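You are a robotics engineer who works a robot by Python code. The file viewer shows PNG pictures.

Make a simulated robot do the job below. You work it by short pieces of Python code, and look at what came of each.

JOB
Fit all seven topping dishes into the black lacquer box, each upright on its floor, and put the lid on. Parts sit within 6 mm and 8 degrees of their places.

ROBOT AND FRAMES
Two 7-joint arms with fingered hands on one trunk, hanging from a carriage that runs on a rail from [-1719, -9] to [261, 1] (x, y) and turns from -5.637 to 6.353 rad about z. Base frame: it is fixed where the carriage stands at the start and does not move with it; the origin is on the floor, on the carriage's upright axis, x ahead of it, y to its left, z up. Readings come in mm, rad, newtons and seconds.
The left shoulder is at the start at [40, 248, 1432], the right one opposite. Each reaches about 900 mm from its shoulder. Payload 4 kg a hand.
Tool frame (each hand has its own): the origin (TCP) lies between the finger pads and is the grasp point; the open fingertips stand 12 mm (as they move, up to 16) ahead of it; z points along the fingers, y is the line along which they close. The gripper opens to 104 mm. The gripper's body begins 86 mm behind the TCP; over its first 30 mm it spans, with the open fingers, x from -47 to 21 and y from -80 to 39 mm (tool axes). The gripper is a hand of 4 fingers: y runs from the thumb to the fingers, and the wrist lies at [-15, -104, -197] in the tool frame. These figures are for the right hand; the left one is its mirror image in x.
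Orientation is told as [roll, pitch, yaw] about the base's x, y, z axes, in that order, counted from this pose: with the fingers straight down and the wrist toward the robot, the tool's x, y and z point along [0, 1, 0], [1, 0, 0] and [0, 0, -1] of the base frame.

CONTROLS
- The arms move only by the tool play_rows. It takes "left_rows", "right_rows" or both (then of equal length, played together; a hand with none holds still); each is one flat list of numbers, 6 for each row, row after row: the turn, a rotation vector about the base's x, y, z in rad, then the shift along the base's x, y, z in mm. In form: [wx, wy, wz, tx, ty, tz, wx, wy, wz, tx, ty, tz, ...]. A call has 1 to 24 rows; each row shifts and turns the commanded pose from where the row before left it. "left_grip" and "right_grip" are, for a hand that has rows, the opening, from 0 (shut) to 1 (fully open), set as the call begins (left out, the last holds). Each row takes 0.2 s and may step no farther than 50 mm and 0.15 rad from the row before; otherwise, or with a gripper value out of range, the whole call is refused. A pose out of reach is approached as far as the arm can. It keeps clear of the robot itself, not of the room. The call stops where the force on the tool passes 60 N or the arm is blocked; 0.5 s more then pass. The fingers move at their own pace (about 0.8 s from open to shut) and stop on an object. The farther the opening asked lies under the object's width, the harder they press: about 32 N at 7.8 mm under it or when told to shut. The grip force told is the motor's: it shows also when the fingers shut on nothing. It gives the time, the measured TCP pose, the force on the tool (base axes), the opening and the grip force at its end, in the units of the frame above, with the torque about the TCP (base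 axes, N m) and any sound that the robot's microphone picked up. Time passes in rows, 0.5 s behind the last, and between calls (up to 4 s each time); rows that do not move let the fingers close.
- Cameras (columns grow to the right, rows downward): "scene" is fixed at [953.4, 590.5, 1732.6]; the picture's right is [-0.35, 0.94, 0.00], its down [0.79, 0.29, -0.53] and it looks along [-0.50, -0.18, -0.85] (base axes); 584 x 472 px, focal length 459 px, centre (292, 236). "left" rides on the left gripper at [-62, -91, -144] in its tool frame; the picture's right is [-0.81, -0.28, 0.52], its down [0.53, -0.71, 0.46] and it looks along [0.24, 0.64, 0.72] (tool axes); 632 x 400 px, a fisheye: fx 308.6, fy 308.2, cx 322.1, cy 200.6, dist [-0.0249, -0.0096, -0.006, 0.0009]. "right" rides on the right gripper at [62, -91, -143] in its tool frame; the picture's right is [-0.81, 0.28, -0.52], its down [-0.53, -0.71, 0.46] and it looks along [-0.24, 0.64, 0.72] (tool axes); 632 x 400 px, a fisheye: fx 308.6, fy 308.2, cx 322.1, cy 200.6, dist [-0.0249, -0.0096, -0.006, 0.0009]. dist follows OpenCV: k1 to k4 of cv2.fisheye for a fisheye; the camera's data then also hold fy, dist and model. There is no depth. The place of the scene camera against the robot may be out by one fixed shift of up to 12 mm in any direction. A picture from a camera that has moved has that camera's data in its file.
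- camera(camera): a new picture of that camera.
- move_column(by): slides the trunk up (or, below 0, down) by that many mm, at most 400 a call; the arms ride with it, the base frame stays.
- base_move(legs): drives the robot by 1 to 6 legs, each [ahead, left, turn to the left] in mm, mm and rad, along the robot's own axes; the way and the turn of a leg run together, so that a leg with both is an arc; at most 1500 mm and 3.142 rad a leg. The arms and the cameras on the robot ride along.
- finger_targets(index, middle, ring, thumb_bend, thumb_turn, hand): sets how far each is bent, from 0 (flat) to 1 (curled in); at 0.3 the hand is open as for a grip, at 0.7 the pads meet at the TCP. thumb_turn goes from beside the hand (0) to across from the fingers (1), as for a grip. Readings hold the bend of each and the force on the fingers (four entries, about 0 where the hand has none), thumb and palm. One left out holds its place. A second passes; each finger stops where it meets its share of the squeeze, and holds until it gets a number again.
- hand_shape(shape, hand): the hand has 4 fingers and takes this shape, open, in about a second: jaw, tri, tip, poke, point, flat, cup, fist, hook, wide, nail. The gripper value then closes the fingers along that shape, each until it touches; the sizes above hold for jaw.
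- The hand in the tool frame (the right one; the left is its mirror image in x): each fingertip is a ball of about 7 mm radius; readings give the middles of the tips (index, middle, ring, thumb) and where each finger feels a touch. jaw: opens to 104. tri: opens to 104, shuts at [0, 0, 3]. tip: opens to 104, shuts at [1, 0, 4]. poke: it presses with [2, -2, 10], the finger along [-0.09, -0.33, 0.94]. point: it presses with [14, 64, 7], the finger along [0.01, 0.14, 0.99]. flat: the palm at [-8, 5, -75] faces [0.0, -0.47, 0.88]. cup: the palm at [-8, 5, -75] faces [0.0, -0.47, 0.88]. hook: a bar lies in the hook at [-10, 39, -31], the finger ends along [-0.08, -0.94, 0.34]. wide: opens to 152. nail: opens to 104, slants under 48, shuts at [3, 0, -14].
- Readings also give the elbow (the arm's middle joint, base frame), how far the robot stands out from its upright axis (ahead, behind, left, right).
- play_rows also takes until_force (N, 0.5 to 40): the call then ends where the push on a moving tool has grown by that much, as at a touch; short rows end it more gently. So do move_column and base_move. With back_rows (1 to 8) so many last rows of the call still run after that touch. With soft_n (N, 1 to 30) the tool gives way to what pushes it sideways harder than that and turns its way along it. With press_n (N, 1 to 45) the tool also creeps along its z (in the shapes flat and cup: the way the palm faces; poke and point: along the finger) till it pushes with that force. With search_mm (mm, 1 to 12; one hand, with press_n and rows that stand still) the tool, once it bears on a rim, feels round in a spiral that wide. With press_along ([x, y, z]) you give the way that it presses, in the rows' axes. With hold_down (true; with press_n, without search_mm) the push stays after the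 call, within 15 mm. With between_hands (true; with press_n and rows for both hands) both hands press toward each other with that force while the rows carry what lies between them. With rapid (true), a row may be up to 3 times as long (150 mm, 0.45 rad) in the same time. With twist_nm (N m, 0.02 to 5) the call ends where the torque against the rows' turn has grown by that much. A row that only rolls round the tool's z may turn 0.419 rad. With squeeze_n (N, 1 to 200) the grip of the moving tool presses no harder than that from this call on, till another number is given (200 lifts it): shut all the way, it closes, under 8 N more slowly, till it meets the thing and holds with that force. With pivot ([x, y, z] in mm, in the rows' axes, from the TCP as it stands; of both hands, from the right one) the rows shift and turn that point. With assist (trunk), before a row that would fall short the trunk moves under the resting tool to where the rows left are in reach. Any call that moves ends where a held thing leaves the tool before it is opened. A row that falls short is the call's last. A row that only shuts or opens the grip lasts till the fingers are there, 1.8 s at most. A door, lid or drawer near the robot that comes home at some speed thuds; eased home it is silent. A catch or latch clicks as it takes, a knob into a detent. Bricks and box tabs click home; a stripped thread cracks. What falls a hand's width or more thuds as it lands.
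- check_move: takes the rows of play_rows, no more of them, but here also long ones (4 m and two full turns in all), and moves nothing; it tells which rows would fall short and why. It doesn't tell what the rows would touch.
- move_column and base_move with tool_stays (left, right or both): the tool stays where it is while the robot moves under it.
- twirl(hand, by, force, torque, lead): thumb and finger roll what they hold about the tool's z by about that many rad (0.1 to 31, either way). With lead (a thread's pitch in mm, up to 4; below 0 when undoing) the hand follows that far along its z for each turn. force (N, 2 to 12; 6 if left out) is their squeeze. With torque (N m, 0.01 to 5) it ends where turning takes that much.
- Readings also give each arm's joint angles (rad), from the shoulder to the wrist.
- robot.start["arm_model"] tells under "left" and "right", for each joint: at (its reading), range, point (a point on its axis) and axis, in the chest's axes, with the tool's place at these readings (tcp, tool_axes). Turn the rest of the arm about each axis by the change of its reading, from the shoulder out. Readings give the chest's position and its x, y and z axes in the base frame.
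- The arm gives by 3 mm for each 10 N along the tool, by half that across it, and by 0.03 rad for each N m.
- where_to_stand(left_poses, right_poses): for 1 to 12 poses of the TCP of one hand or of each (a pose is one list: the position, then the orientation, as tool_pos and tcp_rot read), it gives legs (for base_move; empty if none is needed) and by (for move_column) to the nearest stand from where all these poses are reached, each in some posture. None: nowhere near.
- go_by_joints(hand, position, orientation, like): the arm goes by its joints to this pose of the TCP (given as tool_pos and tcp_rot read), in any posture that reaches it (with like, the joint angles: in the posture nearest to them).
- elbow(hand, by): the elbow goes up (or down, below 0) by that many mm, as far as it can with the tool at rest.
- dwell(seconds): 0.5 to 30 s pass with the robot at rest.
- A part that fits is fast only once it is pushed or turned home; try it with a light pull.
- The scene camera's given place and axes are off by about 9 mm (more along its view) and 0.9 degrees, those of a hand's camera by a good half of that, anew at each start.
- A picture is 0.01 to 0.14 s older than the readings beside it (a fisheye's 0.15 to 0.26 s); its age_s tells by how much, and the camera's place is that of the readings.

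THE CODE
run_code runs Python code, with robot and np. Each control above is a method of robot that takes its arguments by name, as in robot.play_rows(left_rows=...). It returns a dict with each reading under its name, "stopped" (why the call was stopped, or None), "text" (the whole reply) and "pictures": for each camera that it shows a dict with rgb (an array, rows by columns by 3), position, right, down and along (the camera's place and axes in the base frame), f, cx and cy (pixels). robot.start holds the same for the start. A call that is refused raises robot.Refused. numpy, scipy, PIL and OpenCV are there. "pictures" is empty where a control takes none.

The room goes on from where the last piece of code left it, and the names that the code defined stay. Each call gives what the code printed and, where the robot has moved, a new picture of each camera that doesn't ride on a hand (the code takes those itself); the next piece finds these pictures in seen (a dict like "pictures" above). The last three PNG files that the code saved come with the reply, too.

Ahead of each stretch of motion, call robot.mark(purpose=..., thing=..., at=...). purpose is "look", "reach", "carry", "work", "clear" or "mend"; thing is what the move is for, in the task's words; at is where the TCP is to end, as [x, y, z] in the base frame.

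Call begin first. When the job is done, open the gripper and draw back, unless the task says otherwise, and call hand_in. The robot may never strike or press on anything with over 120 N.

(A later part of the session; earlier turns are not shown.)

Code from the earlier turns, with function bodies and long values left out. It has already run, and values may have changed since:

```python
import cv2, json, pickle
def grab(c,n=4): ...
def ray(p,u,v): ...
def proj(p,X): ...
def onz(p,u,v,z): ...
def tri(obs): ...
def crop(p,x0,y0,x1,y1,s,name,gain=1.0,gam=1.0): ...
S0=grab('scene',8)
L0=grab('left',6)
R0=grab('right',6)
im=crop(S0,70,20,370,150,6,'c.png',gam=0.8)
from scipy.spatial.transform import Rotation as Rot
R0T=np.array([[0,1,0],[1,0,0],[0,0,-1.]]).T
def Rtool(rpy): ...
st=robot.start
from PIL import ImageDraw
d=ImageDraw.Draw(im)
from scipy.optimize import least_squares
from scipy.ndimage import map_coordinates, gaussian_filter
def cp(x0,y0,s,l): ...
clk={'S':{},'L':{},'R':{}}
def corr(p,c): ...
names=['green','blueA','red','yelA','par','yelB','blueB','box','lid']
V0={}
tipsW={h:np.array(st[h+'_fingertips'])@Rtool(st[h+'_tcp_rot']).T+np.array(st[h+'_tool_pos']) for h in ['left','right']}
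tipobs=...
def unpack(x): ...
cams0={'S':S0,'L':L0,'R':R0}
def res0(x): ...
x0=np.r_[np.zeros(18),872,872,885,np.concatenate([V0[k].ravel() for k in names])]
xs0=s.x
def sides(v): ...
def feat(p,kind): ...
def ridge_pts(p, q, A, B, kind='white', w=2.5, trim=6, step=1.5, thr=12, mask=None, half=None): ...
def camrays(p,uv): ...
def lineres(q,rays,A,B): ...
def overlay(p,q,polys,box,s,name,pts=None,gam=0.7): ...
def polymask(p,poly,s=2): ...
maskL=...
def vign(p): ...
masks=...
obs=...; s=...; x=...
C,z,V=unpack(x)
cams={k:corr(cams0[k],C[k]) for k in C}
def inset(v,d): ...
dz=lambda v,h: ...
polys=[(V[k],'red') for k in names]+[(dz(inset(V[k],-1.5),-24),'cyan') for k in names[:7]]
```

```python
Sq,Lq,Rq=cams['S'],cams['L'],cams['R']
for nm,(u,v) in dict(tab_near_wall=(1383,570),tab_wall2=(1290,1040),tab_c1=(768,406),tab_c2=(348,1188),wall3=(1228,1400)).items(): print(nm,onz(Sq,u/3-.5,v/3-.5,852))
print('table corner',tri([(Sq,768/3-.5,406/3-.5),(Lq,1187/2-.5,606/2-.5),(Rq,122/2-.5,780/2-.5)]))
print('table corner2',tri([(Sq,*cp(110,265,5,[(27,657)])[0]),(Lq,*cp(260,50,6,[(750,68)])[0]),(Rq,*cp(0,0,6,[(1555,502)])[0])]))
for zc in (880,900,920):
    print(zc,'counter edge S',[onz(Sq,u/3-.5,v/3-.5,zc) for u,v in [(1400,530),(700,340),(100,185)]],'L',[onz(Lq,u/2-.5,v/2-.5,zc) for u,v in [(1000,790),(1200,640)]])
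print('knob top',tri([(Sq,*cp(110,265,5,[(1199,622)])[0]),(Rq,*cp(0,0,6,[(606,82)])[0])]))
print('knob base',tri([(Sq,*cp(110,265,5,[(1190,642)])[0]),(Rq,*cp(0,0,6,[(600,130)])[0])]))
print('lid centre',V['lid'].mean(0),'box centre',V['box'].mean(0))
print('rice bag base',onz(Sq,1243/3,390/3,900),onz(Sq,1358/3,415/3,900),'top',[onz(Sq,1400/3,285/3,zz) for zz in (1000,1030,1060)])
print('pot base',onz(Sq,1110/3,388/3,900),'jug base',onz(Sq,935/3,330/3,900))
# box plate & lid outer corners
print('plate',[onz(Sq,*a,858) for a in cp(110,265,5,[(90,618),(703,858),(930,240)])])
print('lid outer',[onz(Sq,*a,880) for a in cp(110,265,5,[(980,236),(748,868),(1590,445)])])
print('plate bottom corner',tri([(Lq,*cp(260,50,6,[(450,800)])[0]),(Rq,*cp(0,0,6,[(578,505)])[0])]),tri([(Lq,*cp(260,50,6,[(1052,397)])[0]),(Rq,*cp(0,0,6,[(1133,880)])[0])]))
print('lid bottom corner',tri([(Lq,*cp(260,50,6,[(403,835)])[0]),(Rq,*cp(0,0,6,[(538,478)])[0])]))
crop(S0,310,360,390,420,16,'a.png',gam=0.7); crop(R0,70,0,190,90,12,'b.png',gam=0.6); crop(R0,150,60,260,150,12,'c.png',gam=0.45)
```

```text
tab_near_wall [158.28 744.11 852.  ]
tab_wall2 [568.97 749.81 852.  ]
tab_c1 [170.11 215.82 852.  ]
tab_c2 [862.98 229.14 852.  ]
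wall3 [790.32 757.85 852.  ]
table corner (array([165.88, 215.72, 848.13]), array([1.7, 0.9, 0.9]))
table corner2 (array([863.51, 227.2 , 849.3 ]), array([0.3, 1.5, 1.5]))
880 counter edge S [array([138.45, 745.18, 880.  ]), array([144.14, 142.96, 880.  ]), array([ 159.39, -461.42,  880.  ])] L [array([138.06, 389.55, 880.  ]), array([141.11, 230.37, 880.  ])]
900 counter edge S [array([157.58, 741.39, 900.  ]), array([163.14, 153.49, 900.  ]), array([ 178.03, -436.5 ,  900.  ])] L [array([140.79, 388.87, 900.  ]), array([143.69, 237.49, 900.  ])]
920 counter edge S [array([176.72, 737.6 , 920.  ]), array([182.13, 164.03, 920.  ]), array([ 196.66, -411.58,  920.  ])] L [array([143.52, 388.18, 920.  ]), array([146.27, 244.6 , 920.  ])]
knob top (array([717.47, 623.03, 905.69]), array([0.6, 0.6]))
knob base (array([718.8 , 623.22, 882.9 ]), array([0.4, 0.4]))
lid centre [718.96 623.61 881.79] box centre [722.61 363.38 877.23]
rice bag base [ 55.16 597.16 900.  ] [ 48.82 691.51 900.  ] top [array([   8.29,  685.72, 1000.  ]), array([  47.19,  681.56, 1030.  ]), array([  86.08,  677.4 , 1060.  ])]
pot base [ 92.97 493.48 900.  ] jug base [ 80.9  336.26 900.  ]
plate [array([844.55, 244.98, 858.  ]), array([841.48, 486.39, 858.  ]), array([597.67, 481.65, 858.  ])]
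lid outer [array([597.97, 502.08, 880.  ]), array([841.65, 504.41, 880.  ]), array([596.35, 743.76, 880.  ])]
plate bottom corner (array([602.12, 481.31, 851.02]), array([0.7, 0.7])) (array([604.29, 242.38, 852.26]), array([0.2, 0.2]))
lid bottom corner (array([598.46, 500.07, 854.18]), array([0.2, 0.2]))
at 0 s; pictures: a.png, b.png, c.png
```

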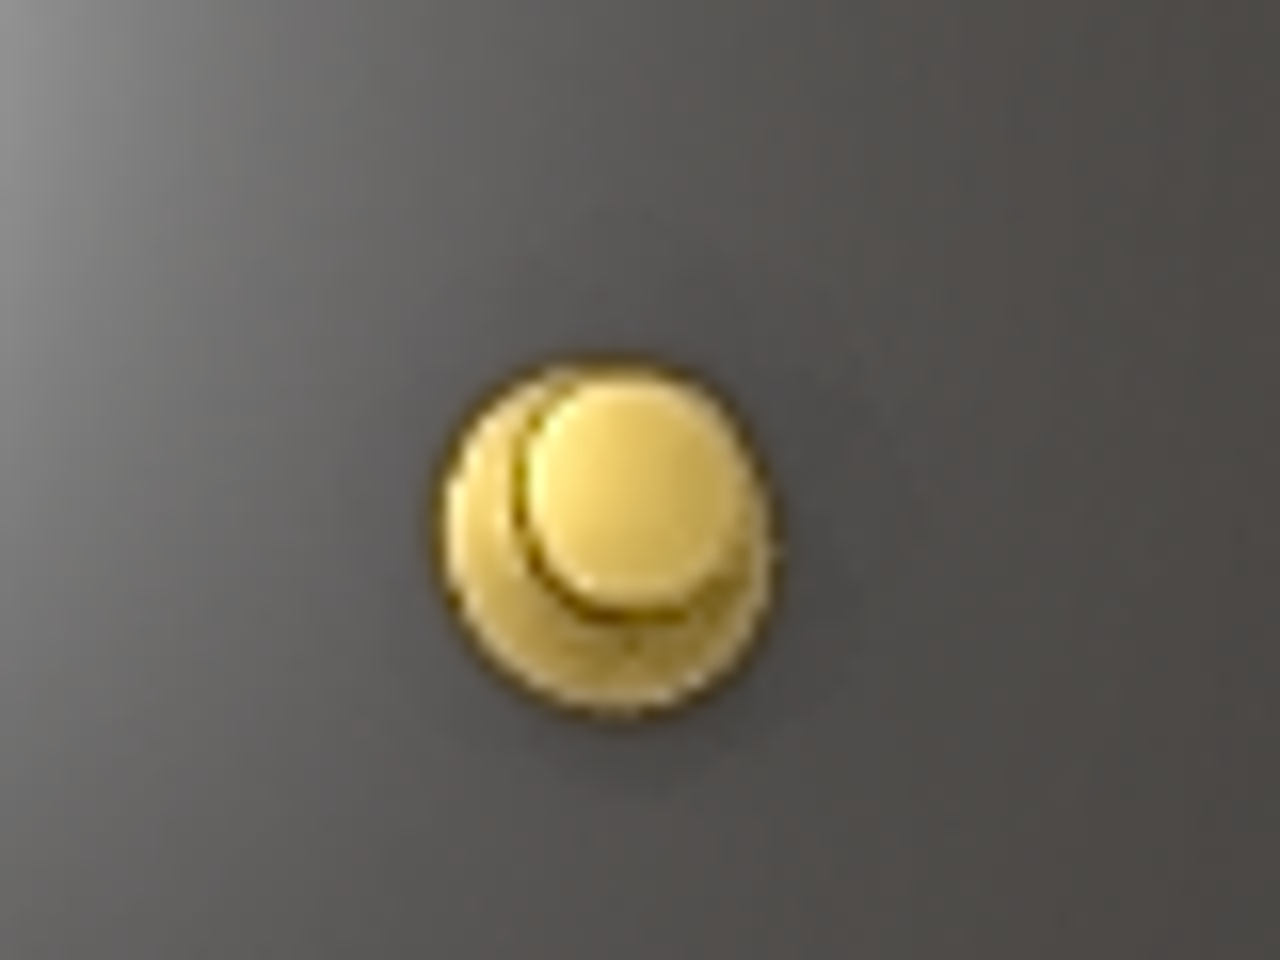

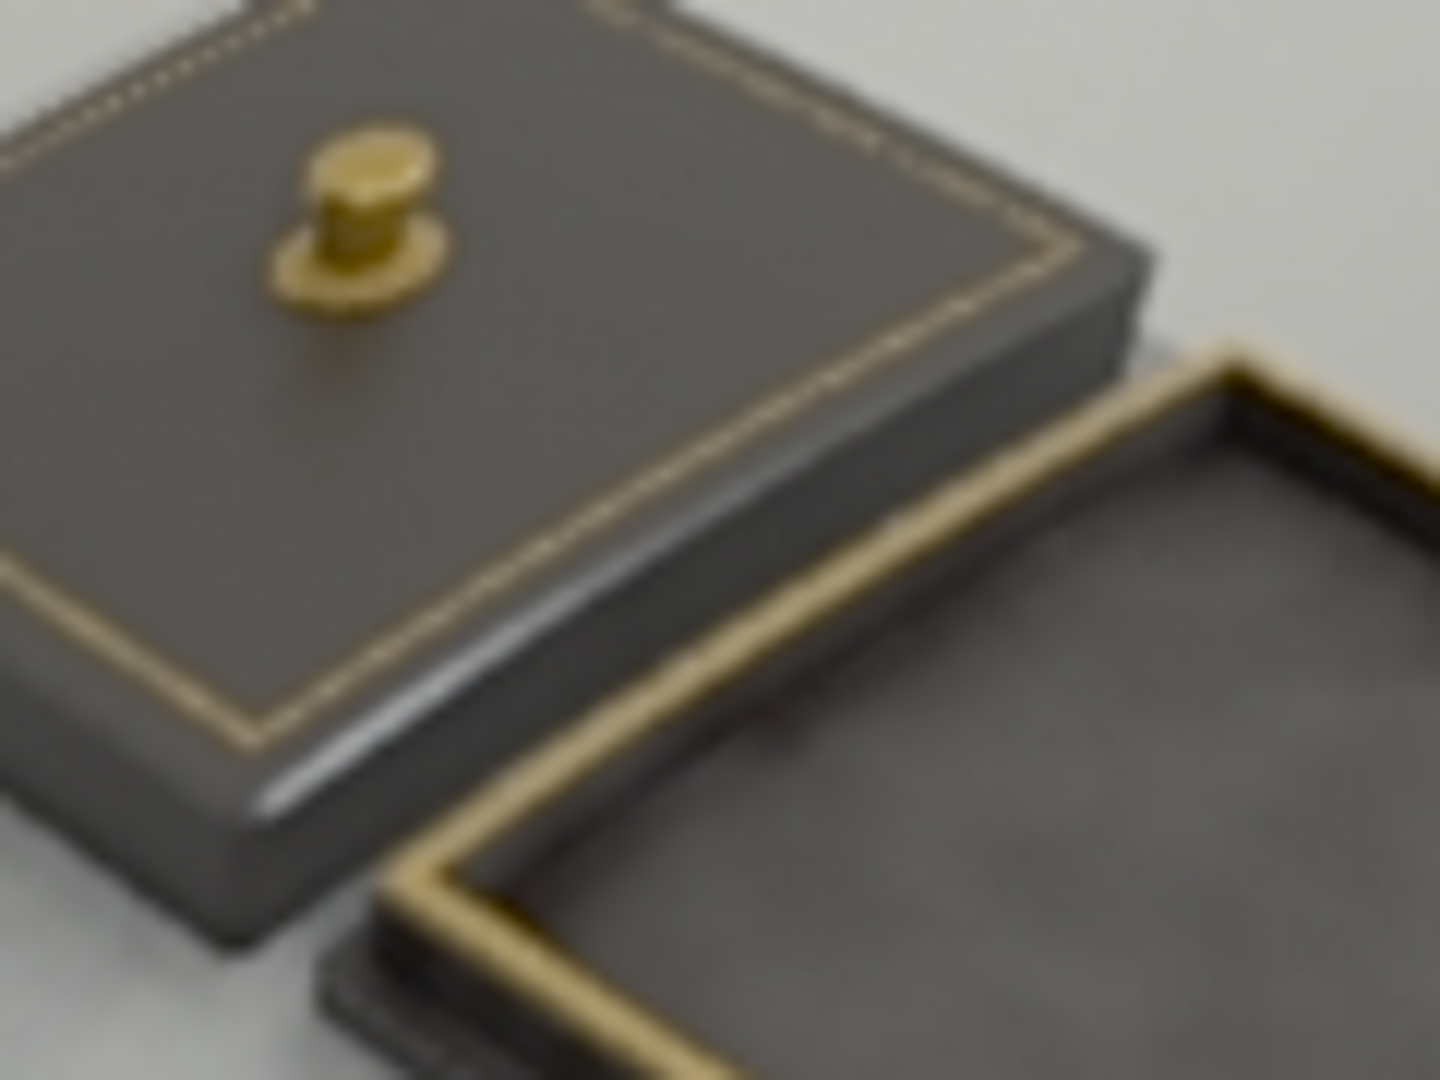

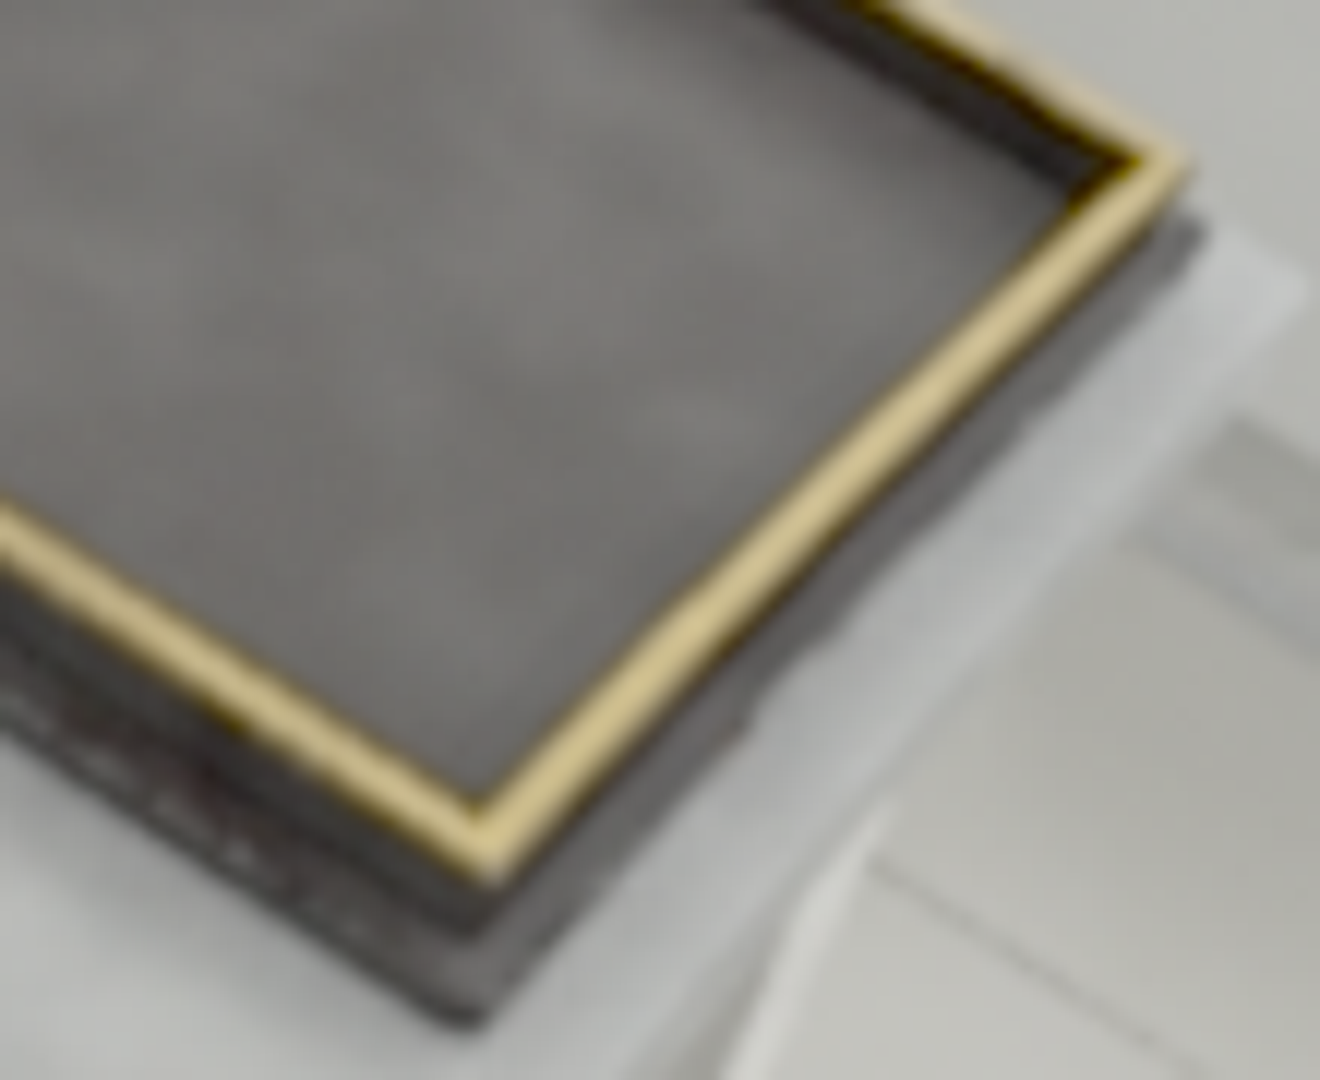

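```python
AM=robot.start['arm_model']
def fk(h,q):
    m=AM[h]; R=np.eye(3); t=np.zeros(3); pts=[];axs=[]
    for i in range(7):
        a=np.array(m['axis'][i]); a=a/np.linalg.norm(a); p=np.array(m['point'][i])
        pts.append(R@p+t); axs.append(R@a)
        th=q[i]-m['at'][i]; K=np.array([[0,-a[2],a[1]],[a[2],0,-a[0]],[-a[1],a[0],0]])
        Ri=np.eye(3)+np.sin(th)*K+(1-np.cos(th))*K@K
        t=R@(p-Ri@p)+t; R=R@Ri
    return R@np.array(m['tcp'])+t,R@np.array(m['tool_axes']).T,np.array(pts),np.array(axs)
def ik(h,pos,Rt,q0,it=80):
    rg=np.array(AM[h]['range']); mid=rg.mean(1); hw=(rg[:,1]-rg[:,0])/2; q=np.array(q0,float)
    for i in range(it):
        p,R,pts,axs=fk(h,q)
        e=np.r_[(pos-p)/300,Rot.from_matrix(Rt@R.T).as_rotvec()]
        J=np.r_[np.cross(axs,p-pts).T/300,axs.T]
        Ji=J.T@np.linalg.inv(J@J.T+1e-3*np.eye(6))
        g=-((q-mid)/hw)**5*0.3
        dq=Ji@e+(np.eye(7)-Ji@J)@g*(i<it-10)
        q=np.clip(q+dq*min(1,0.3/max(np.abs(dq).max(),1e-9)),rg[:,0],rg[:,1])
    p,R,pts,axs=fk(h,q)
    return q,np.linalg.norm(p-pos)+300*np.linalg.norm(Rot.from_matrix(Rt@R.T).as_rotvec()),np.min(np.minimum(q-rg[:,0],rg[:,1]-q)),pts
def Rz(a): return Rot.from_euler('z',a).as_matrix()
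def Ryaw(deg): return Rtool([0,0,np.radians(deg)])
def scan(h,stand,P,yaws):
    cx,cz,hd=stand; Rb=Rz(np.radians(hd)); c=np.array([cx,0,cz]); out=''
    for y in yaws:
        q,e,mg,pts=ik(h,Rb.T@(np.array(P)-c),Rb.T@Ryaw(y),AM[h]['at'],50)
        out+=' %4s'%('-' if e>3 else '%.1f'%mg)
    return out
yaws=list(range(-90,211,15))
for h,stand in [('right',(255,1300,90)),('right',(255,1300,70)),('right',(255,1380,80)),('left',(255,1300,0)),('left',(255,1380,0)),('left',(255,1300,30))]:
    print(h,stand); print(' '*22+''.join(' %4d'%y for y in yaws))
    for P in [(280,360,870),(250,630,870),(470,660,870),(500,280,870),(660,300,880),(800,360,880),(720,450,880),(720,623,895)]:
        print('%-22s'%str(P)+scan(h,stand,P,yaws))
```

```text
right (255, 1300, 90)
                        -90  -75  -60  -45  -30  -15    0   15   30   45   60   75   90  105  120  135  150  165  180  195  210
(280, 360, 870)         0.4    -    -    -    -    -    -  0.0  0.1  0.2  0.3  0.4  0.4  0.3  0.3  0.4  0.4  0.5  0.5  0.6  0.7
(250, 630, 870)           -    -    -    -    -    -    -    -  0.1  0.3  0.4  0.5  0.5  0.6  0.6  0.6  0.6  0.5  0.4    -    -
(470, 660, 870)           -    -    -    -    -    -  0.3  0.4  0.4  0.5  0.7  0.8  0.8  0.9  0.9  0.9  0.8  0.7  0.1    -    -
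(500, 280, 870)         0.4    -    -    -  0.0  0.1  0.2  0.2  0.1  0.1  0.0  0.0  0.0  0.0  0.1  0.1  0.2  0.2  0.3  0.4  0.4
(660, 300, 880)         0.3    -    -  0.0  0.1  0.2  0.2  0.2  0.1  0.1  0.1  0.1  0.2  0.2  0.3  0.4  0.5  0.5  0.6  0.6  0.7
(800, 360, 880)         0.0  0.1  0.1  0.2  0.3  0.3  0.3  0.4  0.4  0.4  0.5  0.5  0.6  0.7  0.7  0.7  0.7  0.6  0.6  0.5  0.4
(720, 450, 880)         0.1  0.1  0.1  0.1  0.2  0.3  0.3  0.4  0.5  0.5  0.5  0.6  0.6  0.7  0.8  0.9  0.9  0.7  0.6  0.5  0.4
(720, 623, 895)           -    -    -    -  0.3  0.4  0.4  0.5  0.6  0.7  0.8  1.0  1.0  1.0  1.0  0.8  0.6    -    -    -    -
right (255, 1300, 70)
                        -90  -75  -60  -45  -30  -15    0   15   30   45   60   75   90  105  120  135  150  165  180  195  210
(280, 360, 870)           -    -    -    -    -    -    -  0.0  0.1  0.2  0.3  0.4  0.5  0.6  0.6  0.6  0.6  0.7  0.7  0.7  0.6
(250, 630, 870)           -    -    -    -    -    -    -    -    -    -    -    -  0.0  0.1  0.1    -    -    -    -    -    -
(470, 660, 870)           -    -    -    -    -    -    -    -    -  0.2  0.3  0.4  0.4  0.4  0.4    -    -    -    -    -    -
(500, 280, 870)           -    -    -    -  0.0  0.1  0.2  0.3  0.3  0.2  0.2  0.2  0.2  0.2  0.2  0.3  0.4  0.5  0.5  0.6  0.6
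(660, 300, 880)           -    -    -  0.0  0.1  0.2  0.3  0.4  0.3  0.3  0.3  0.3  0.3  0.4  0.5  0.6  0.7  0.8  0.7  0.5  0.5
(800, 360, 880)         0.1  0.1  0.1  0.2  0.3  0.3  0.4  0.4  0.6  0.7  0.7  0.7  0.8  0.9  1.0  0.8  0.7  0.5  0.4  0.3  0.3
(720, 450, 880)         0.1  0.1  0.1  0.1  0.2  0.2  0.3  0.4  0.5  0.6  0.8  0.8  0.9  1.0  1.0  0.9  0.7  0.6  0.5  0.3  0.2
(720, 623, 895)           -    -    -    -    -    -    -  0.4  0.5  0.6  0.6  0.7  0.7  0.6    -    -    -    -    -    -    -
right (255, 1380, 80)
                        -90  -75  -60  -45  -30  -15    0   15   30   45   60   75   90  105  120  135  150  165  180  195  210
(280, 360, 870)           -    -    -    -    -    -  0.0  0.1  0.2  0.3  0.4  0.5  0.6  0.6  0.6  0.7  0.7  0.8  0.8  0.8  0.7
(250, 630, 870)           -    -    -    -    -    -    -    -    -    -    -  0.1  0.2  0.3  0.3  0.2    -    -    -    -    -
(470, 660, 870)           -    -    -    -    -    -    -    -    -  0.3  0.4  0.5  0.6  0.6  0.6  0.2    -    -    -    -    -
(500, 280, 870)           -    -    -  0.0  0.1  0.2  0.3  0.4  0.4  0.4  0.3  0.3  0.3  0.3  0.4  0.4  0.5  0.5  0.6  0.7  0.7
(660, 300, 880)           -  0.0  0.1  0.1  0.2  0.3  0.4  0.5  0.4  0.4  0.4  0.4  0.4  0.5  0.6  0.7  0.7  0.8  0.8  0.7  0.6
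(800, 360, 880)         0.2  0.2  0.2  0.3  0.4  0.4  0.5  0.6  0.7  0.7  0.7  0.8  0.9  1.0  1.1  1.0  0.8  0.6  0.5  0.4  0.4
(720, 450, 880)         0.2  0.2  0.2  0.2  0.3  0.4  0.4  0.5  0.7  0.8  0.8  0.9  0.9  1.0  1.1  1.0  0.9  0.7  0.6  0.4  0.3
(720, 623, 895)           -    -    -    -    -    -    -  0.6  0.6  0.7  0.8  0.8  0.8  0.7  0.3    -    -    -    -    -    -
left (255, 1300, 0)
                        -90  -75  -60  -45  -30  -15    0   15   30   45   60   75   90  105  120  135  150  165  180  195  210
(280, 360, 870)         0.0  0.1  0.1  0.0    -    -    -    -    -    -    -    -    -    -    -    -    -    -    -    -    -
(250, 630, 870)         0.1  0.1  0.2  0.2  0.3  0.4  0.5  0.4  0.3  0.2  0.2  0.1  0.1  0.2  0.2  0.2  0.2  0.3    -    -    -
(470, 660, 870)         0.3  0.3  0.4  0.4  0.5  0.6  0.7  0.7  0.6  0.5  0.5  0.5  0.5  0.5  0.4  0.3  0.3  0.4    -    -  0.0
(500, 280, 870)         0.3  0.2  0.1  0.1  0.0    -    -    -    -    -  0.0  0.1  0.1  0.1  0.0    -    -    -  0.4  0.4  0.4
(660, 300, 880)         0.7  0.6  0.5  0.4  0.4  0.3  0.3  0.3  0.3  0.3  0.4  0.3  0.2  0.1  0.0    -    -    -  0.3  0.3  0.4
(800, 360, 880)         0.6  0.7  0.9  1.0  0.9  0.8  0.7  0.7  0.7  0.5  0.4  0.3  0.3  0.2  0.2  0.1  0.1  0.1  0.1  0.2  0.2
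(720, 450, 880)         0.6  0.7  0.8  0.9  0.8  0.7  0.6  0.6  0.6  0.6  0.5  0.4  0.3  0.3  0.2  0.1  0.1  0.1  0.1  0.2  0.2
(720, 623, 895)           -  0.4  0.6  0.7  0.8  1.0  1.0  1.0  0.9  0.8  0.7  0.5  0.4  0.4  0.4  0.4  0.4  0.3    -    -    -
left (255, 1380, 0)
                        -90  -75  -60  -45  -30  -15    0   15   30   45   60   75   90  105  120  135  150  165  180  195  210
(280, 360, 870)         0.1  0.1  0.1  0.1  0.0    -    -    -    -    -    -    -    -    -    -  0.1  0.1  0.1  0.2  0.0    -
(250, 630, 870)         0.3  0.3  0.3  0.4  0.4  0.5  0.5  0.4  0.3  0.2  0.2  0.1  0.2  0.2  0.2  0.2  0.2  0.3    -    -    -
(470, 660, 870)         0.4  0.5  0.5  0.6  0.6  0.7  0.7  0.6  0.6  0.5  0.5  0.5  0.5  0.5  0.4  0.4  0.4  0.4    -    -    -
(500, 280, 870)         0.5  0.4  0.4  0.3  0.3  0.2  0.2  0.2  0.2  0.2  0.3  0.3  0.3  0.2  0.1  0.0    -    -  0.5  0.5  0.6
(660, 300, 880)         0.8  0.8  0.7  0.6  0.6  0.5  0.5  0.5  0.5  0.5  0.5  0.4  0.3  0.2  0.1  0.0  0.0    -  0.4  0.4  0.5
(800, 360, 880)         0.6  0.8  0.9  1.1  1.1  1.0  0.9  0.9  0.8  0.7  0.6  0.5  0.4  0.3  0.3  0.2  0.2  0.2    -    -    -
(720, 450, 880)         0.6  0.7  0.9  1.0  1.0  0.9  0.8  0.8  0.7  0.7  0.7  0.5  0.5  0.4  0.3  0.2  0.2  0.2    -  0.1  0.3
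(720, 623, 895)           -    -  0.4  0.7  0.9  1.0  1.1  1.0  1.0  1.0  0.9  0.7  0.6  0.5  0.5  0.4  0.4    -    -    -    -
left (255, 1300, 30)
                        -90  -75  -60  -45  -30  -15    0   15   30   45   60   75   90  105  120  135  150  165  180  195  210
(280, 360, 870)         0.3  0.2  0.2  0.2  0.1  0.1  0.0    -    -    -    -    -    -    -  0.0  0.1  0.1    -    -    -  0.3
(250, 630, 870)         0.4  0.5  0.5  0.5  0.6  0.6  0.6  0.6  0.5  0.5  0.4  0.4  0.4  0.4  0.4  0.3  0.3  0.2  0.1  0.1  0.0
(470, 660, 870)         0.3  0.4  0.5  0.6  0.8  0.9  1.0  0.9  0.8  0.8  0.8  0.7  0.5  0.4  0.4  0.3  0.3  0.2  0.2  0.2    -
(500, 280, 870)         0.6  0.5  0.5  0.4  0.3  0.2  0.2  0.2  0.2  0.2  0.3  0.4  0.2  0.1  0.0    -    -    -    -    -  0.4
(660, 300, 880)         0.6  0.7  0.8  0.9  0.8  0.7  0.7  0.6  0.6  0.5  0.4  0.3  0.2  0.1    -    -    -    -    -    -  0.2
(800, 360, 880)           -    -  0.4  0.6  0.6  0.7  0.6  0.6  0.6  0.5  0.4  0.3  0.2    -    -    -    -    -    -    -    -
(720, 450, 880)           -  0.5  0.7  0.8  0.9  0.9  0.9  0.8  0.8  0.7  0.6  0.4  0.3  0.2  0.2  0.2    -    -    -    -    -
(720, 623, 895)           -    -    -    -    -  0.6  0.8  0.9  0.9  0.8  0.8  0.7  0.6  0.5    -    -    -    -    -    -    -
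at 0 s; pictures: none, as the robot has not moved
```

```python
S=209.0; u=S/4; DIN=1.9
T={'L1':[(0,0),(4,0),(2,2)],'L2':[(0,4),(0,0),(2,2)],'M':[(2,4),(4,2),(4,4)],'Q':[(2,2),(3,1),(4,2),(3,3)],
   'S1':[(4,0),(4,2),(3,1)],'S2':[(3,3),(1,3),(2,2)],'P':[(0,4),(1,3),(3,3),(2,4)]}
slot=dict(blueA='L1',blueB='L2',green='M',red='Q',yelB='S1',yelA='S2',par='P')
R2=lambda a: np.array([[np.cos(a),-np.sin(a)],[np.sin(a),np.cos(a)]])
NOM={k:(np.array(T[s_],float)-2)*u@R2(-np.pi/2).T for k,s_ in slot.items()}   # in box axes, nominal outline
CEN={k:v.mean(0) for k,v in NOM.items()}
SH={k:inset(NOM[k]-CEN[k],DIN) for k in NOM}   # rim centre line about the centroid; angle 0 = as in the box
sq=np.array([(-1,-1),(1,-1),(1,1),(-1,1.)])
SH['box']=sq*218.8/2; SH['lid']=sq*213.85/2
def fit2(sh,v,pref=0):
    best=[]
    for vv in (v,v[::-1]):
        for r in range(len(v)):
            w=np.roll(vv,r,0)[:,:2]; a=sh-sh.mean(0); b=w-w.mean(0)
            th=np.arctan2((a[:,0]*b[:,1]-a[:,1]*b[:,0]).sum(),(a*b).sum()); t=w.mean(0)-R2(th)@sh.mean(0)
            e=np.abs(sh@R2(th).T+t-w).max(); best.append((e+0.01*abs((th-pref+np.pi)%(2*np.pi)-np.pi),t[0],t[1],th))
    b=min(best); return np.array(b[1:]),b[0]
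POSE={}
for k in names:
    POSE[k],e=fit2(SH[k],V[k],np.radians({'par':-72,'red':30}.get(k,0))); print(k,POSE[k][:2],round(np.degrees(POSE[k][2]),1),round(e,2))
def poly(k,pose,z): return np.c_[SH[k]@R2(pose[2]).T+pose[:2],np.full(len(SH[k]),z)]
# grips: tool yaw at the place (deg), and whether the thumb is inside
GR=dict(blueA=(45,True),blueB=(135,False),yelB=(45,True),red=(45,True),yelA=(0,True),par=(135,False),green=(90,False))
def grip_local(k,along=0):
    yaw,th=GR[k]; y=np.array([np.cos(np.radians(yaw)),np.sin(np.radians(yaw))]); n=y if th else -y
    d=(SH[k]@n).max(); x=np.array([-y[1],y[0]])
    on=SH[k][np.abs(SH[k]@n-d)<0.01]; assert len(on)==2
    return n*d+x*along,sorted(on@x),d
plan=[]
for k in GR:
    g,ext,d=grip_local(k); pk=POSE[k][:2]+R2(POSE[k][2])@g; pl=POSE['box'][:2]+R2(POSE['box'][2])@(CEN[k]+g)
    yk=GR[k][0]+np.degrees(POSE[k][2]); yl=GR[k][0]+np.degrees(POSE['box'][2])
    print(k,'pick',pk,round(yk),'place',pl,round(yl),'wall ext',np.array(ext),'com off',round(d,1))
    plan+=[(k,np.r_[pk,872],yk),(k,np.r_[pl,880],yl)]
plan+=[('lid',np.array([719,623,895]),70),('lid',np.array([722,363,905]),70)]
for stand in [(255,1350,90),(255,1350,82),(255,1320,90),(255,1380,90),(230,1350,90)]:
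    print(stand,[ (k,scan('right',stand,P,[y]).strip(),scan('right',stand,P+[0,0,70],[y]).strip()) for k,P,y in plan])
w=robot.where_to_stand(right_poses=[list(P)+[0,0,float(np.radians(y))] for k,P,y in plan[:12]]); print(w['text'])
```

```text
green [279.95 347.12] -37.2 0.22
blueA [314.56 484.73] 84.8 0.3
red [245.47 633.42] 30.3 0.18
yelA [506.71 275.29] 112.0 0.21
par [445.84 369.05] -71.4 0.97
yelB [508.25 511.44] -59.5 0.18
blueB [470.75 672.56] 5.4 0.27
box [722.61 363.38] 0.8 0.3
lid [718.96 623.61] 0.8 0.04
blueA pick [284.25 521.11] 130 place [685.97 396.37] 46 wall ext [-47.36  93.94] com off 47.4
blueB pick [507.22 642.34] 140 place [755.59 400.02] 136 wall ext [-93.94  47.36] com off 47.4
yelB pick [530.25 505.74] -15 place [687.43 291.88] 46 wall ext [-44.67  22.73] com off 22.7
red pick [254.36 667.32] 75 place [747.77 336.26] 46 wall ext [-35.05  35.05] com off 35.0
yelA pick [500.9  289.68] 112 place [772.96 364.09] 1 wall ext [-47.66  47.66] com off 15.5
par pick [430.23 337.67] 64 place [825.74 366.16] 136 wall ext [ 0.79 69.31] com off 35.0
green pick [260.06 320.87] 53 place [793.7  261.76] 91 wall ext [-32.93  65.08] com off 32.9
(255, 1350, 90) [('blueA', '0.8', '0.8'), ('blueA', '0.5', '0.3'), ('blueB', '0.9', '0.9'), ('blueB', '0.8', '0.7'), ('yelB', '0.2', '0.1'), ('yelB', '0.2', '0.1'), ('red', '0.3', '0.4'), ('red', '0.4', '0.3'), ('yelA', '0.2', '0.0'), ('yelA', '0.4', '0.3'), ('par', '0.3', '0.1'), ('par', '0.8', '0.7'), ('green', '0.3', '0.2'), ('green', '0.5', '0.4'), ('lid', '1.0', '0.9'), ('lid', '0.4', '0.3')]
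(255, 1350, 82) [('blueA', '0.7', '0.7'), ('blueA', '0.5', '0.4'), ('blueB', '0.7', '0.8'), ('blueB', '1.0', '0.9'), ('yelB', '0.2', '0.1'), ('yelB', '0.3', '0.1'), ('red', '0.0', '0.2'), ('red', '0.5', '0.3'), ('yelA', '0.3', '0.1'), ('yelA', '0.4', '0.3'), ('par', '0.4', '0.2'), ('par', '-', '0.9'), ('green', '0.3', '0.2'), ('green', '0.6', '0.4'), ('lid', '0.9', '0.9'), ('lid', '0.5', '0.3')]
(255, 1320, 90) [('blueA', '0.8', '0.7'), ('blueA', '0.4', '0.2'), ('blueB', '0.9', '0.9'), ('blueB', '0.7', '0.7'), ('yelB', '0.1', '0.0'), ('yelB', '0.2', '0.0'), ('red', '0.4', '0.4'), ('red', '0.3', '0.2'), ('yelA', '0.1', '-'), ('yelA', '0.3', '0.3'), ('par', '0.2', '0.1'), ('par', '0.7', '0.6'), ('green', '0.3', '0.2'), ('green', '0.5', '0.3'), ('lid', '1.0', '0.8'), ('lid', '0.3', '0.2')]
(255, 1380, 90) [('blueA', '0.8', '0.8'), ('blueA', '0.5', '0.4'), ('blueB', '0.9', '1.0'), ('blueB', '-', '0.7'), ('yelB', '0.2', '0.1'), ('yelB', '0.3', '0.1'), ('red', '0.3', '0.4'), ('red', '0.5', '0.3'), ('yelA', '0.3', '0.1'), ('yelA', '0.5', '0.3'), ('par', '0.4', '0.2'), ('par', '0.8', '0.7'), ('green', '0.3', '0.3'), ('green', '0.3', '0.5'), ('lid', '1.0', '0.9'), ('lid', '0.5', '0.3')]
(230, 1350, 90) [('blueA', '0.9', '0.7'), ('blueA', '0.5', '0.3'), ('blueB', '0.9', '0.9'), ('blueB', '0.8', '0.8'), ('yelB', '0.2', '0.1'), ('yelB', '0.3', '0.1'), ('red', '0.4', '0.5'), ('red', '0.5', '0.3'), ('yelA', '0.2', '0.0'), ('yelA', '0.4', '0.3'), ('par', '0.3', '0.1'), ('par', '0.8', '0.7'), ('green', '0.4', '0.3'), ('green', '0.0', '0.5'), ('lid', '1.1', '0.9'), ('lid', '0.4', '0.3')]
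legs: [[258.0, 1.4, 0.0], [0.0, 0.0, 1.571]]
by: -100.0
at 0 s; pictures: scene
```

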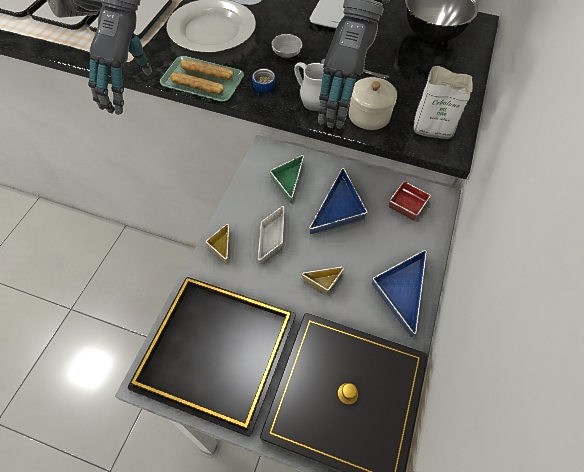

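```python
def show(r,h='right'):
    print('t',r['time_s'],'stop',r['stopped'],'pos',r[h+'_tool_pos'],'rot',np.degrees(r[h+'_tcp_rot']),'F',r[h+'_ft_force'],'T',r[h+'_wrist_torque'],'w',r[h+'_gripper_width'],'ff',r[h+'_finger_force'])
robot.mark(purpose='reach',thing='large blue topping dish',at=[284,521,872])
r=robot.base_move(legs=[[250,1.3,0],[0,0,1.571]]); show(r); show(r,'left')
if not r['stopped']:
    r=robot.move_column(by=-70); show(r)
    r=robot.hand_shape(shape='tri',hand='right'); print(r['text'])
R1=grab('right',4); L1=grab('left',2); S1=grab('scene',6); r1=r
crop(R1,0,0,632,400,2,'a.png',gam=0.8);crop(L1,0,0,632,400,2,'b.png');crop(S1,0,0,584,472,2,'c.png');
```

```text
t 5.6 stop None pos [184.6, 384.1, 1123.1] rot [-0.11 -0.06 90.7 ] F [0.3, -0.2, -0.6] T [-0.01, -0.01, -0.01] w 103.6 ff 0.0
t 5.6 stop None pos [-189.7, 288.0, 1141.7] rot [-0.11 -0.06 90.47] F [-0.3, -1.3, 0.4] T [-0.02, -0.02, -0.03] w 103.7 ff 0.0
t 7.0 stop None pos [184.5, 384.3, 1053.4] rot [ 0.   -0.06 90.7 ] F [0.7, -0.1, 0.2] T [0.01, -0.01, -0.02] w 103.6 ff 0.0
time_s: 7.9
left_tool_pos: [-189.6, 288.5, 1071.8]
left_tcp_rot: [0.0, -0.001, 1.577]
left_ft_force: [0.1, -0.3, 0.0]
left_wrist_torque: [0.0, -0.02, -0.01]
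left_gripper_width: 103.7
left_finger_force: 0.1
left_shape: jaw
left_bend: [0.3, 0.3, 0.3, 0.3, 0.97]
left_finger forces: [0.1, 0.0, 0.0, 0.0, 0.0, 0.1]
left_fingertips: [[-5.7, 57.9, 2.9], [11.1, 59.1, 4.5], [27.9, 60.3, 0.1], [-0.3, -59.0, 2.7]]
left_joint angles: [-0.829, 0.503, 0.876, 2.51, 0.979, -1.279, -0.009]
left_elbow: [-172.7, -151.3, 1164.0]
right_tool_pos: [184.0, 383.7, 1052.0]
right_tcp_rot: [0.0, -0.001, 1.583]
right_ft_force: [0.1, -0.5, 0.2]
right_wrist_torque: [-0.02, 0.0, 0.0]
right_gripper_width: 101.9
right_finger_force: 0.1
right_shape: tri
right_bend: [0.31, 0.3, 0.92, 0.3, 0.97]
right_finger forces: [0.0, 0.1, 0.0, 0.0, 0.0, 0.1]
right_fingertips: [[8.9, 58.0, 2.9], [-8.8, 58.7, 4.4], [-24.4, -7.5, -51.3], [-0.1, -60.1, 1.9]]
right_joint angles: [0.316, -0.003, -0.995, 2.075, -0.291, -1.881, 0.878]
right_elbow: [476.5, 160.6, 1059.3]
trunk travel left (down, up): [-484.0, 279.0]
robot x, y, heading: [249.8, 5.3, 1.58]
stands out: [459.0, 223.0, 517.0, 317.0]
chest position: [252.5, 2.2, 1362.0]
chest axes: [[-0.01, 0.9999, 0.0], [-0.9999, -0.01, 0.0], [0.0, 0.0, 1.0]]
at 8 s; pictures: scene, a.png, b.png, c.png
```

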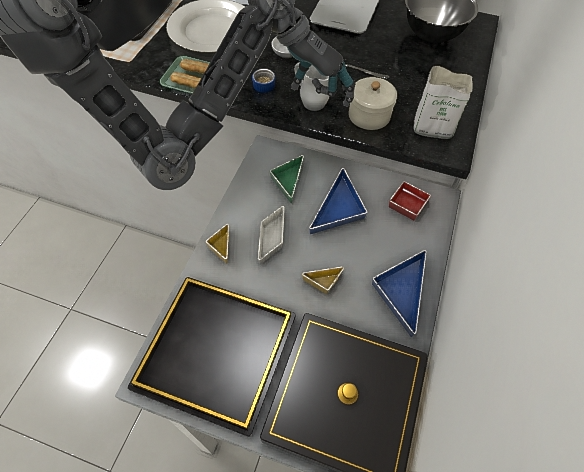

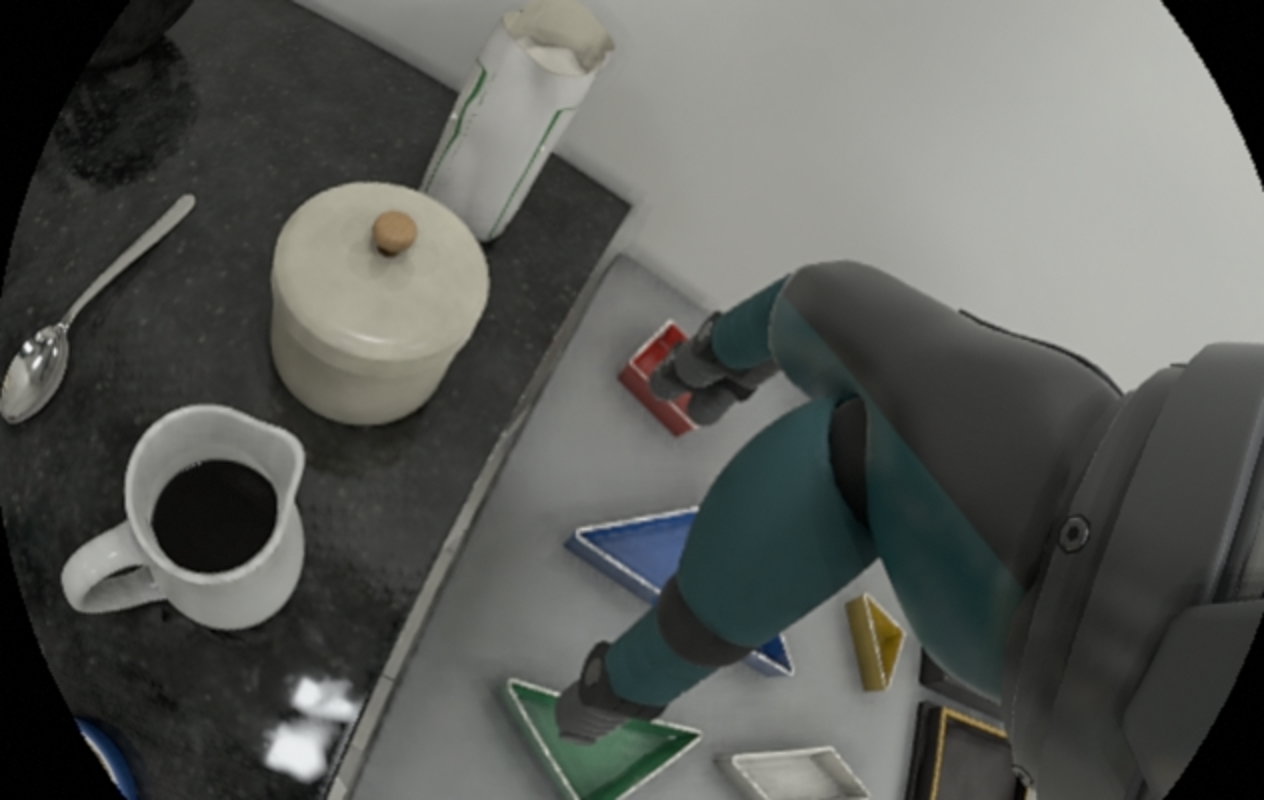

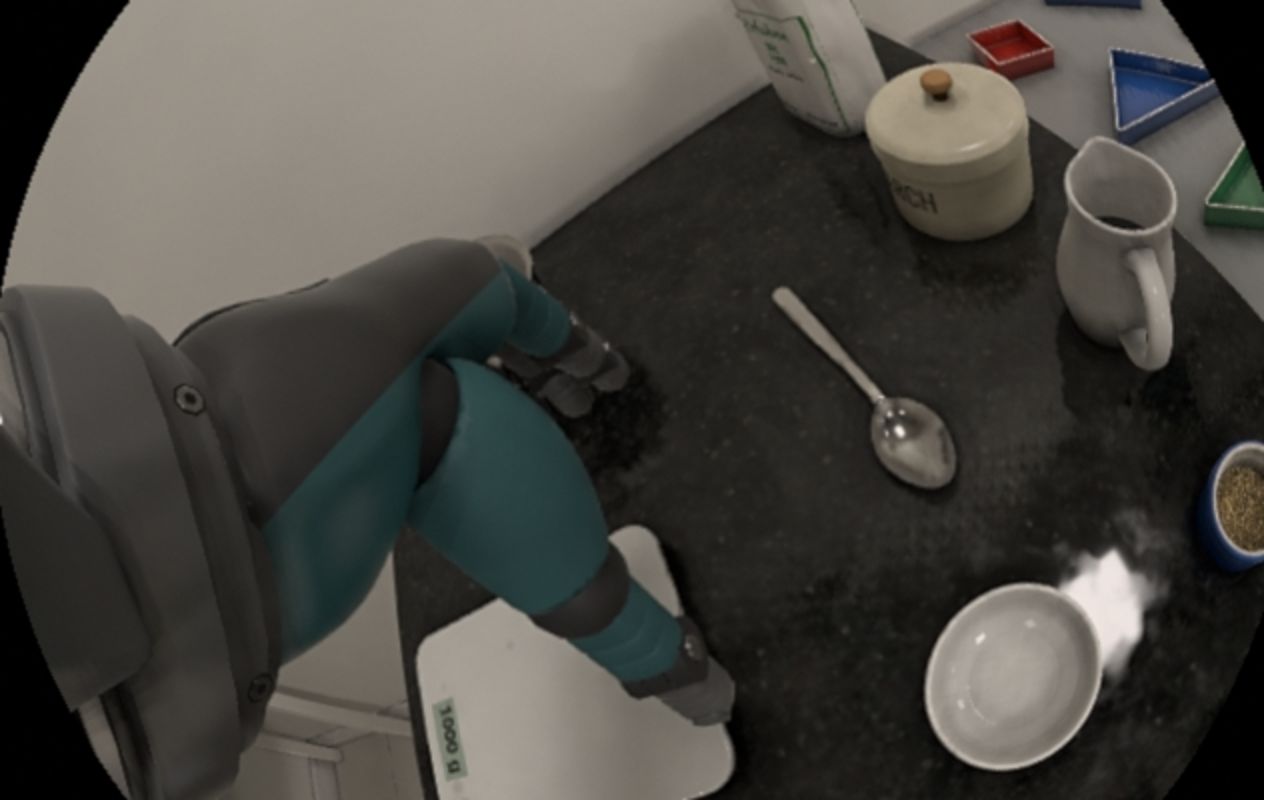

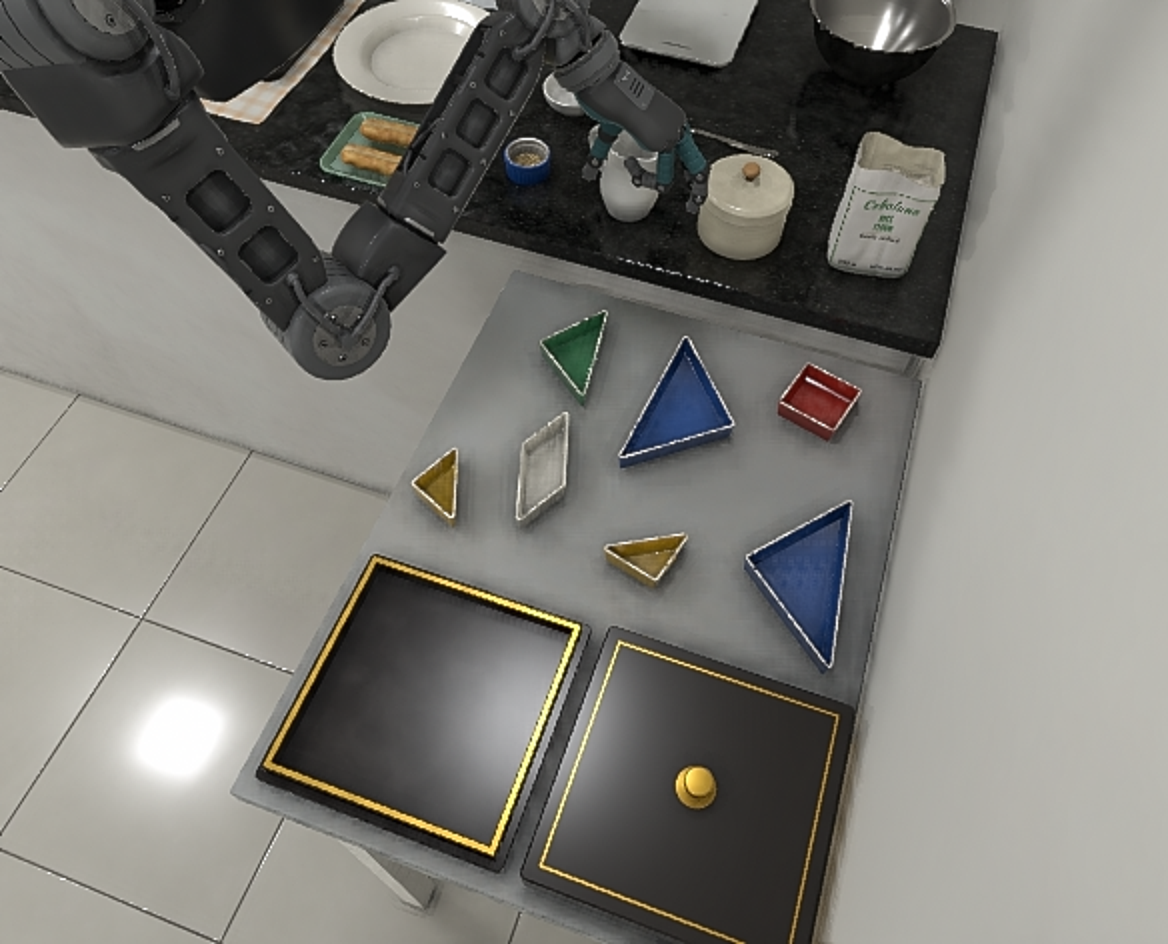

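```python
last=r1
def cur(r=None):
    r=r or last
    return np.array(r['right_tool_pos'],float),Rtool(r['right_tcp_rot'])
def smooth_path(W,rad=25):
    W=[np.array(w,float) for w in W]; out=[W[0]]
    for i in range(1,len(W)-1):
        a,b,c=W[i-1],W[i],W[i+1]; la=np.linalg.norm(a-b); lc=np.linalg.norm(c-b)
        p0=b+(a-b)/la*min(rad,la/2); p2=b+(c-b)/lc*min(rad,lc/2)
        for t in np.linspace(0,1,12): out.append((1-t)**2*p0+2*t*(1-t)*b+t*t*p2)
    out.append(W[-1]); return np.array(out)
def make_rows(W,Rt=None,v=40,w=0.13,rot=(0,1),rad=25,nmin=2,start=None):
    p0,Rc=start or cur(); Pp=smooth_path([p0]+list(W),rad)
    s=np.r_[0,np.cumsum(np.linalg.norm(np.diff(Pp,axis=0),axis=1))]; L=max(s[-1],1e-6)
    rv=np.zeros(3) if Rt is None else Rot.from_matrix(Rt@Rc.T).as_rotvec()
    for n in range(nmin,49):
        wt=np.minimum(1,np.minimum(np.arange(n)+.8,n-np.arange(n)-.4)/2.0); f=np.r_[0,np.cumsum(wt)]/wt.sum()
        X=np.stack([np.interp(f*L,s,Pp[:,i]) for i in range(3)],1)
        g=np.clip((f-rot[0])/(rot[1]-rot[0]),0,1)
        rows=np.c_[np.diff(g)[:,None]*rv,np.diff(X,axis=0)]
        if np.linalg.norm(rows[:,3:],axis=1).max()<=v and np.linalg.norm(rows[:,:3],axis=1).max()<=w: break
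    return rows
def play(rows,**kw):
    global last
    rows=np.array(rows,float).reshape(-1,6)
    for i in range(0,len(rows),24):
        last=robot.play_rows(right_rows=[float(a) for a in rows[i:i+24].ravel()],**kw); show(last)
        if last['stopped']: break
    return last
def check(rows):
    t=robot.check_move(right_rows=[float(a) for a in np.array(rows)[:24].ravel()])['text']; print('check:',len(rows),t); return t
def fingers(r=None):
    r=r or last; print('tips',r['right_fingertips'],'forces',r['right_finger forces'],'q',r['right_joint angles'],'elbow',r['right_elbow'],'chest',r['chest position'])
def snap(n=3):
    p=grab('right',n); p['tool']=cur(); p['tips']=np.array(last['right_fingertips']); return p
R1['tool']=cur(); R1['tips']=np.array(last['right_fingertips'])
g,_,_=grip_local('blueA'); pk=POSE['blueA'][:2]+R2(POSE['blueA'][2])@g; yk=GR['blueA'][0]+np.degrees(POSE['blueA'][2])
rows=make_rows([np.r_[pk,975],np.r_[pk,915]],Ryaw(yk),rot=(0,.85),rad=60)
t=check(rows)
```

```text
check: 8 every row is in reach
right fingertips at the last pose, as now bent (base frame): [[240.0, 561.0, 913.0], [254.0, 573.0, 912.0], [308.0, 532.0, 967.0], [323.0, 476.0, 914.0]]
at 8 s; pictures: scene
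```

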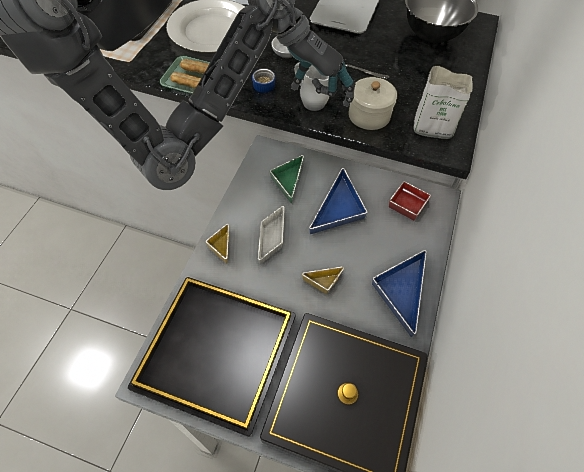

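```python
robot.mark(purpose='reach',thing='large blue topping dish',at=[284,521,870])
play(rows,right_grip=0.22); fingers()
R2p=snap(4); S2=grab('scene',4)
overlay(R2p,corr(R2p,C['R']),[(V[k],'red') for k in names],(0,0,632,400),3,'a.png',gam=0.8)
crop(S2,230,40,430,260,5,'b.png',gam=0.8);
```

```text
t 10.0 stop None pos [285.0, 523.0, 915.4] rot [ -0.11  -0.06 129.66] F [-0.2, 0.3, 0.2] T [0.0, 0.01, 0.01] w 22.4 ff 0.0
tips [[8.4, 18.7, 3.8], [-8.8, 19.1, 4.6], [-25.3, -7.1, -55.9], [-0.3, -19.8, 2.9]] forces [0.0, 0.0, 0.0, 0.0, 0.0, 0.0] q [0.407, 0.374, -0.768, 1.682, 0.492, -1.077, 0.089] elbow [597.4, 183.9, 1086.9] chest [252.5, 2.2, 1362.5]
at 10 s; pictures: scene, a.png, b.png
```

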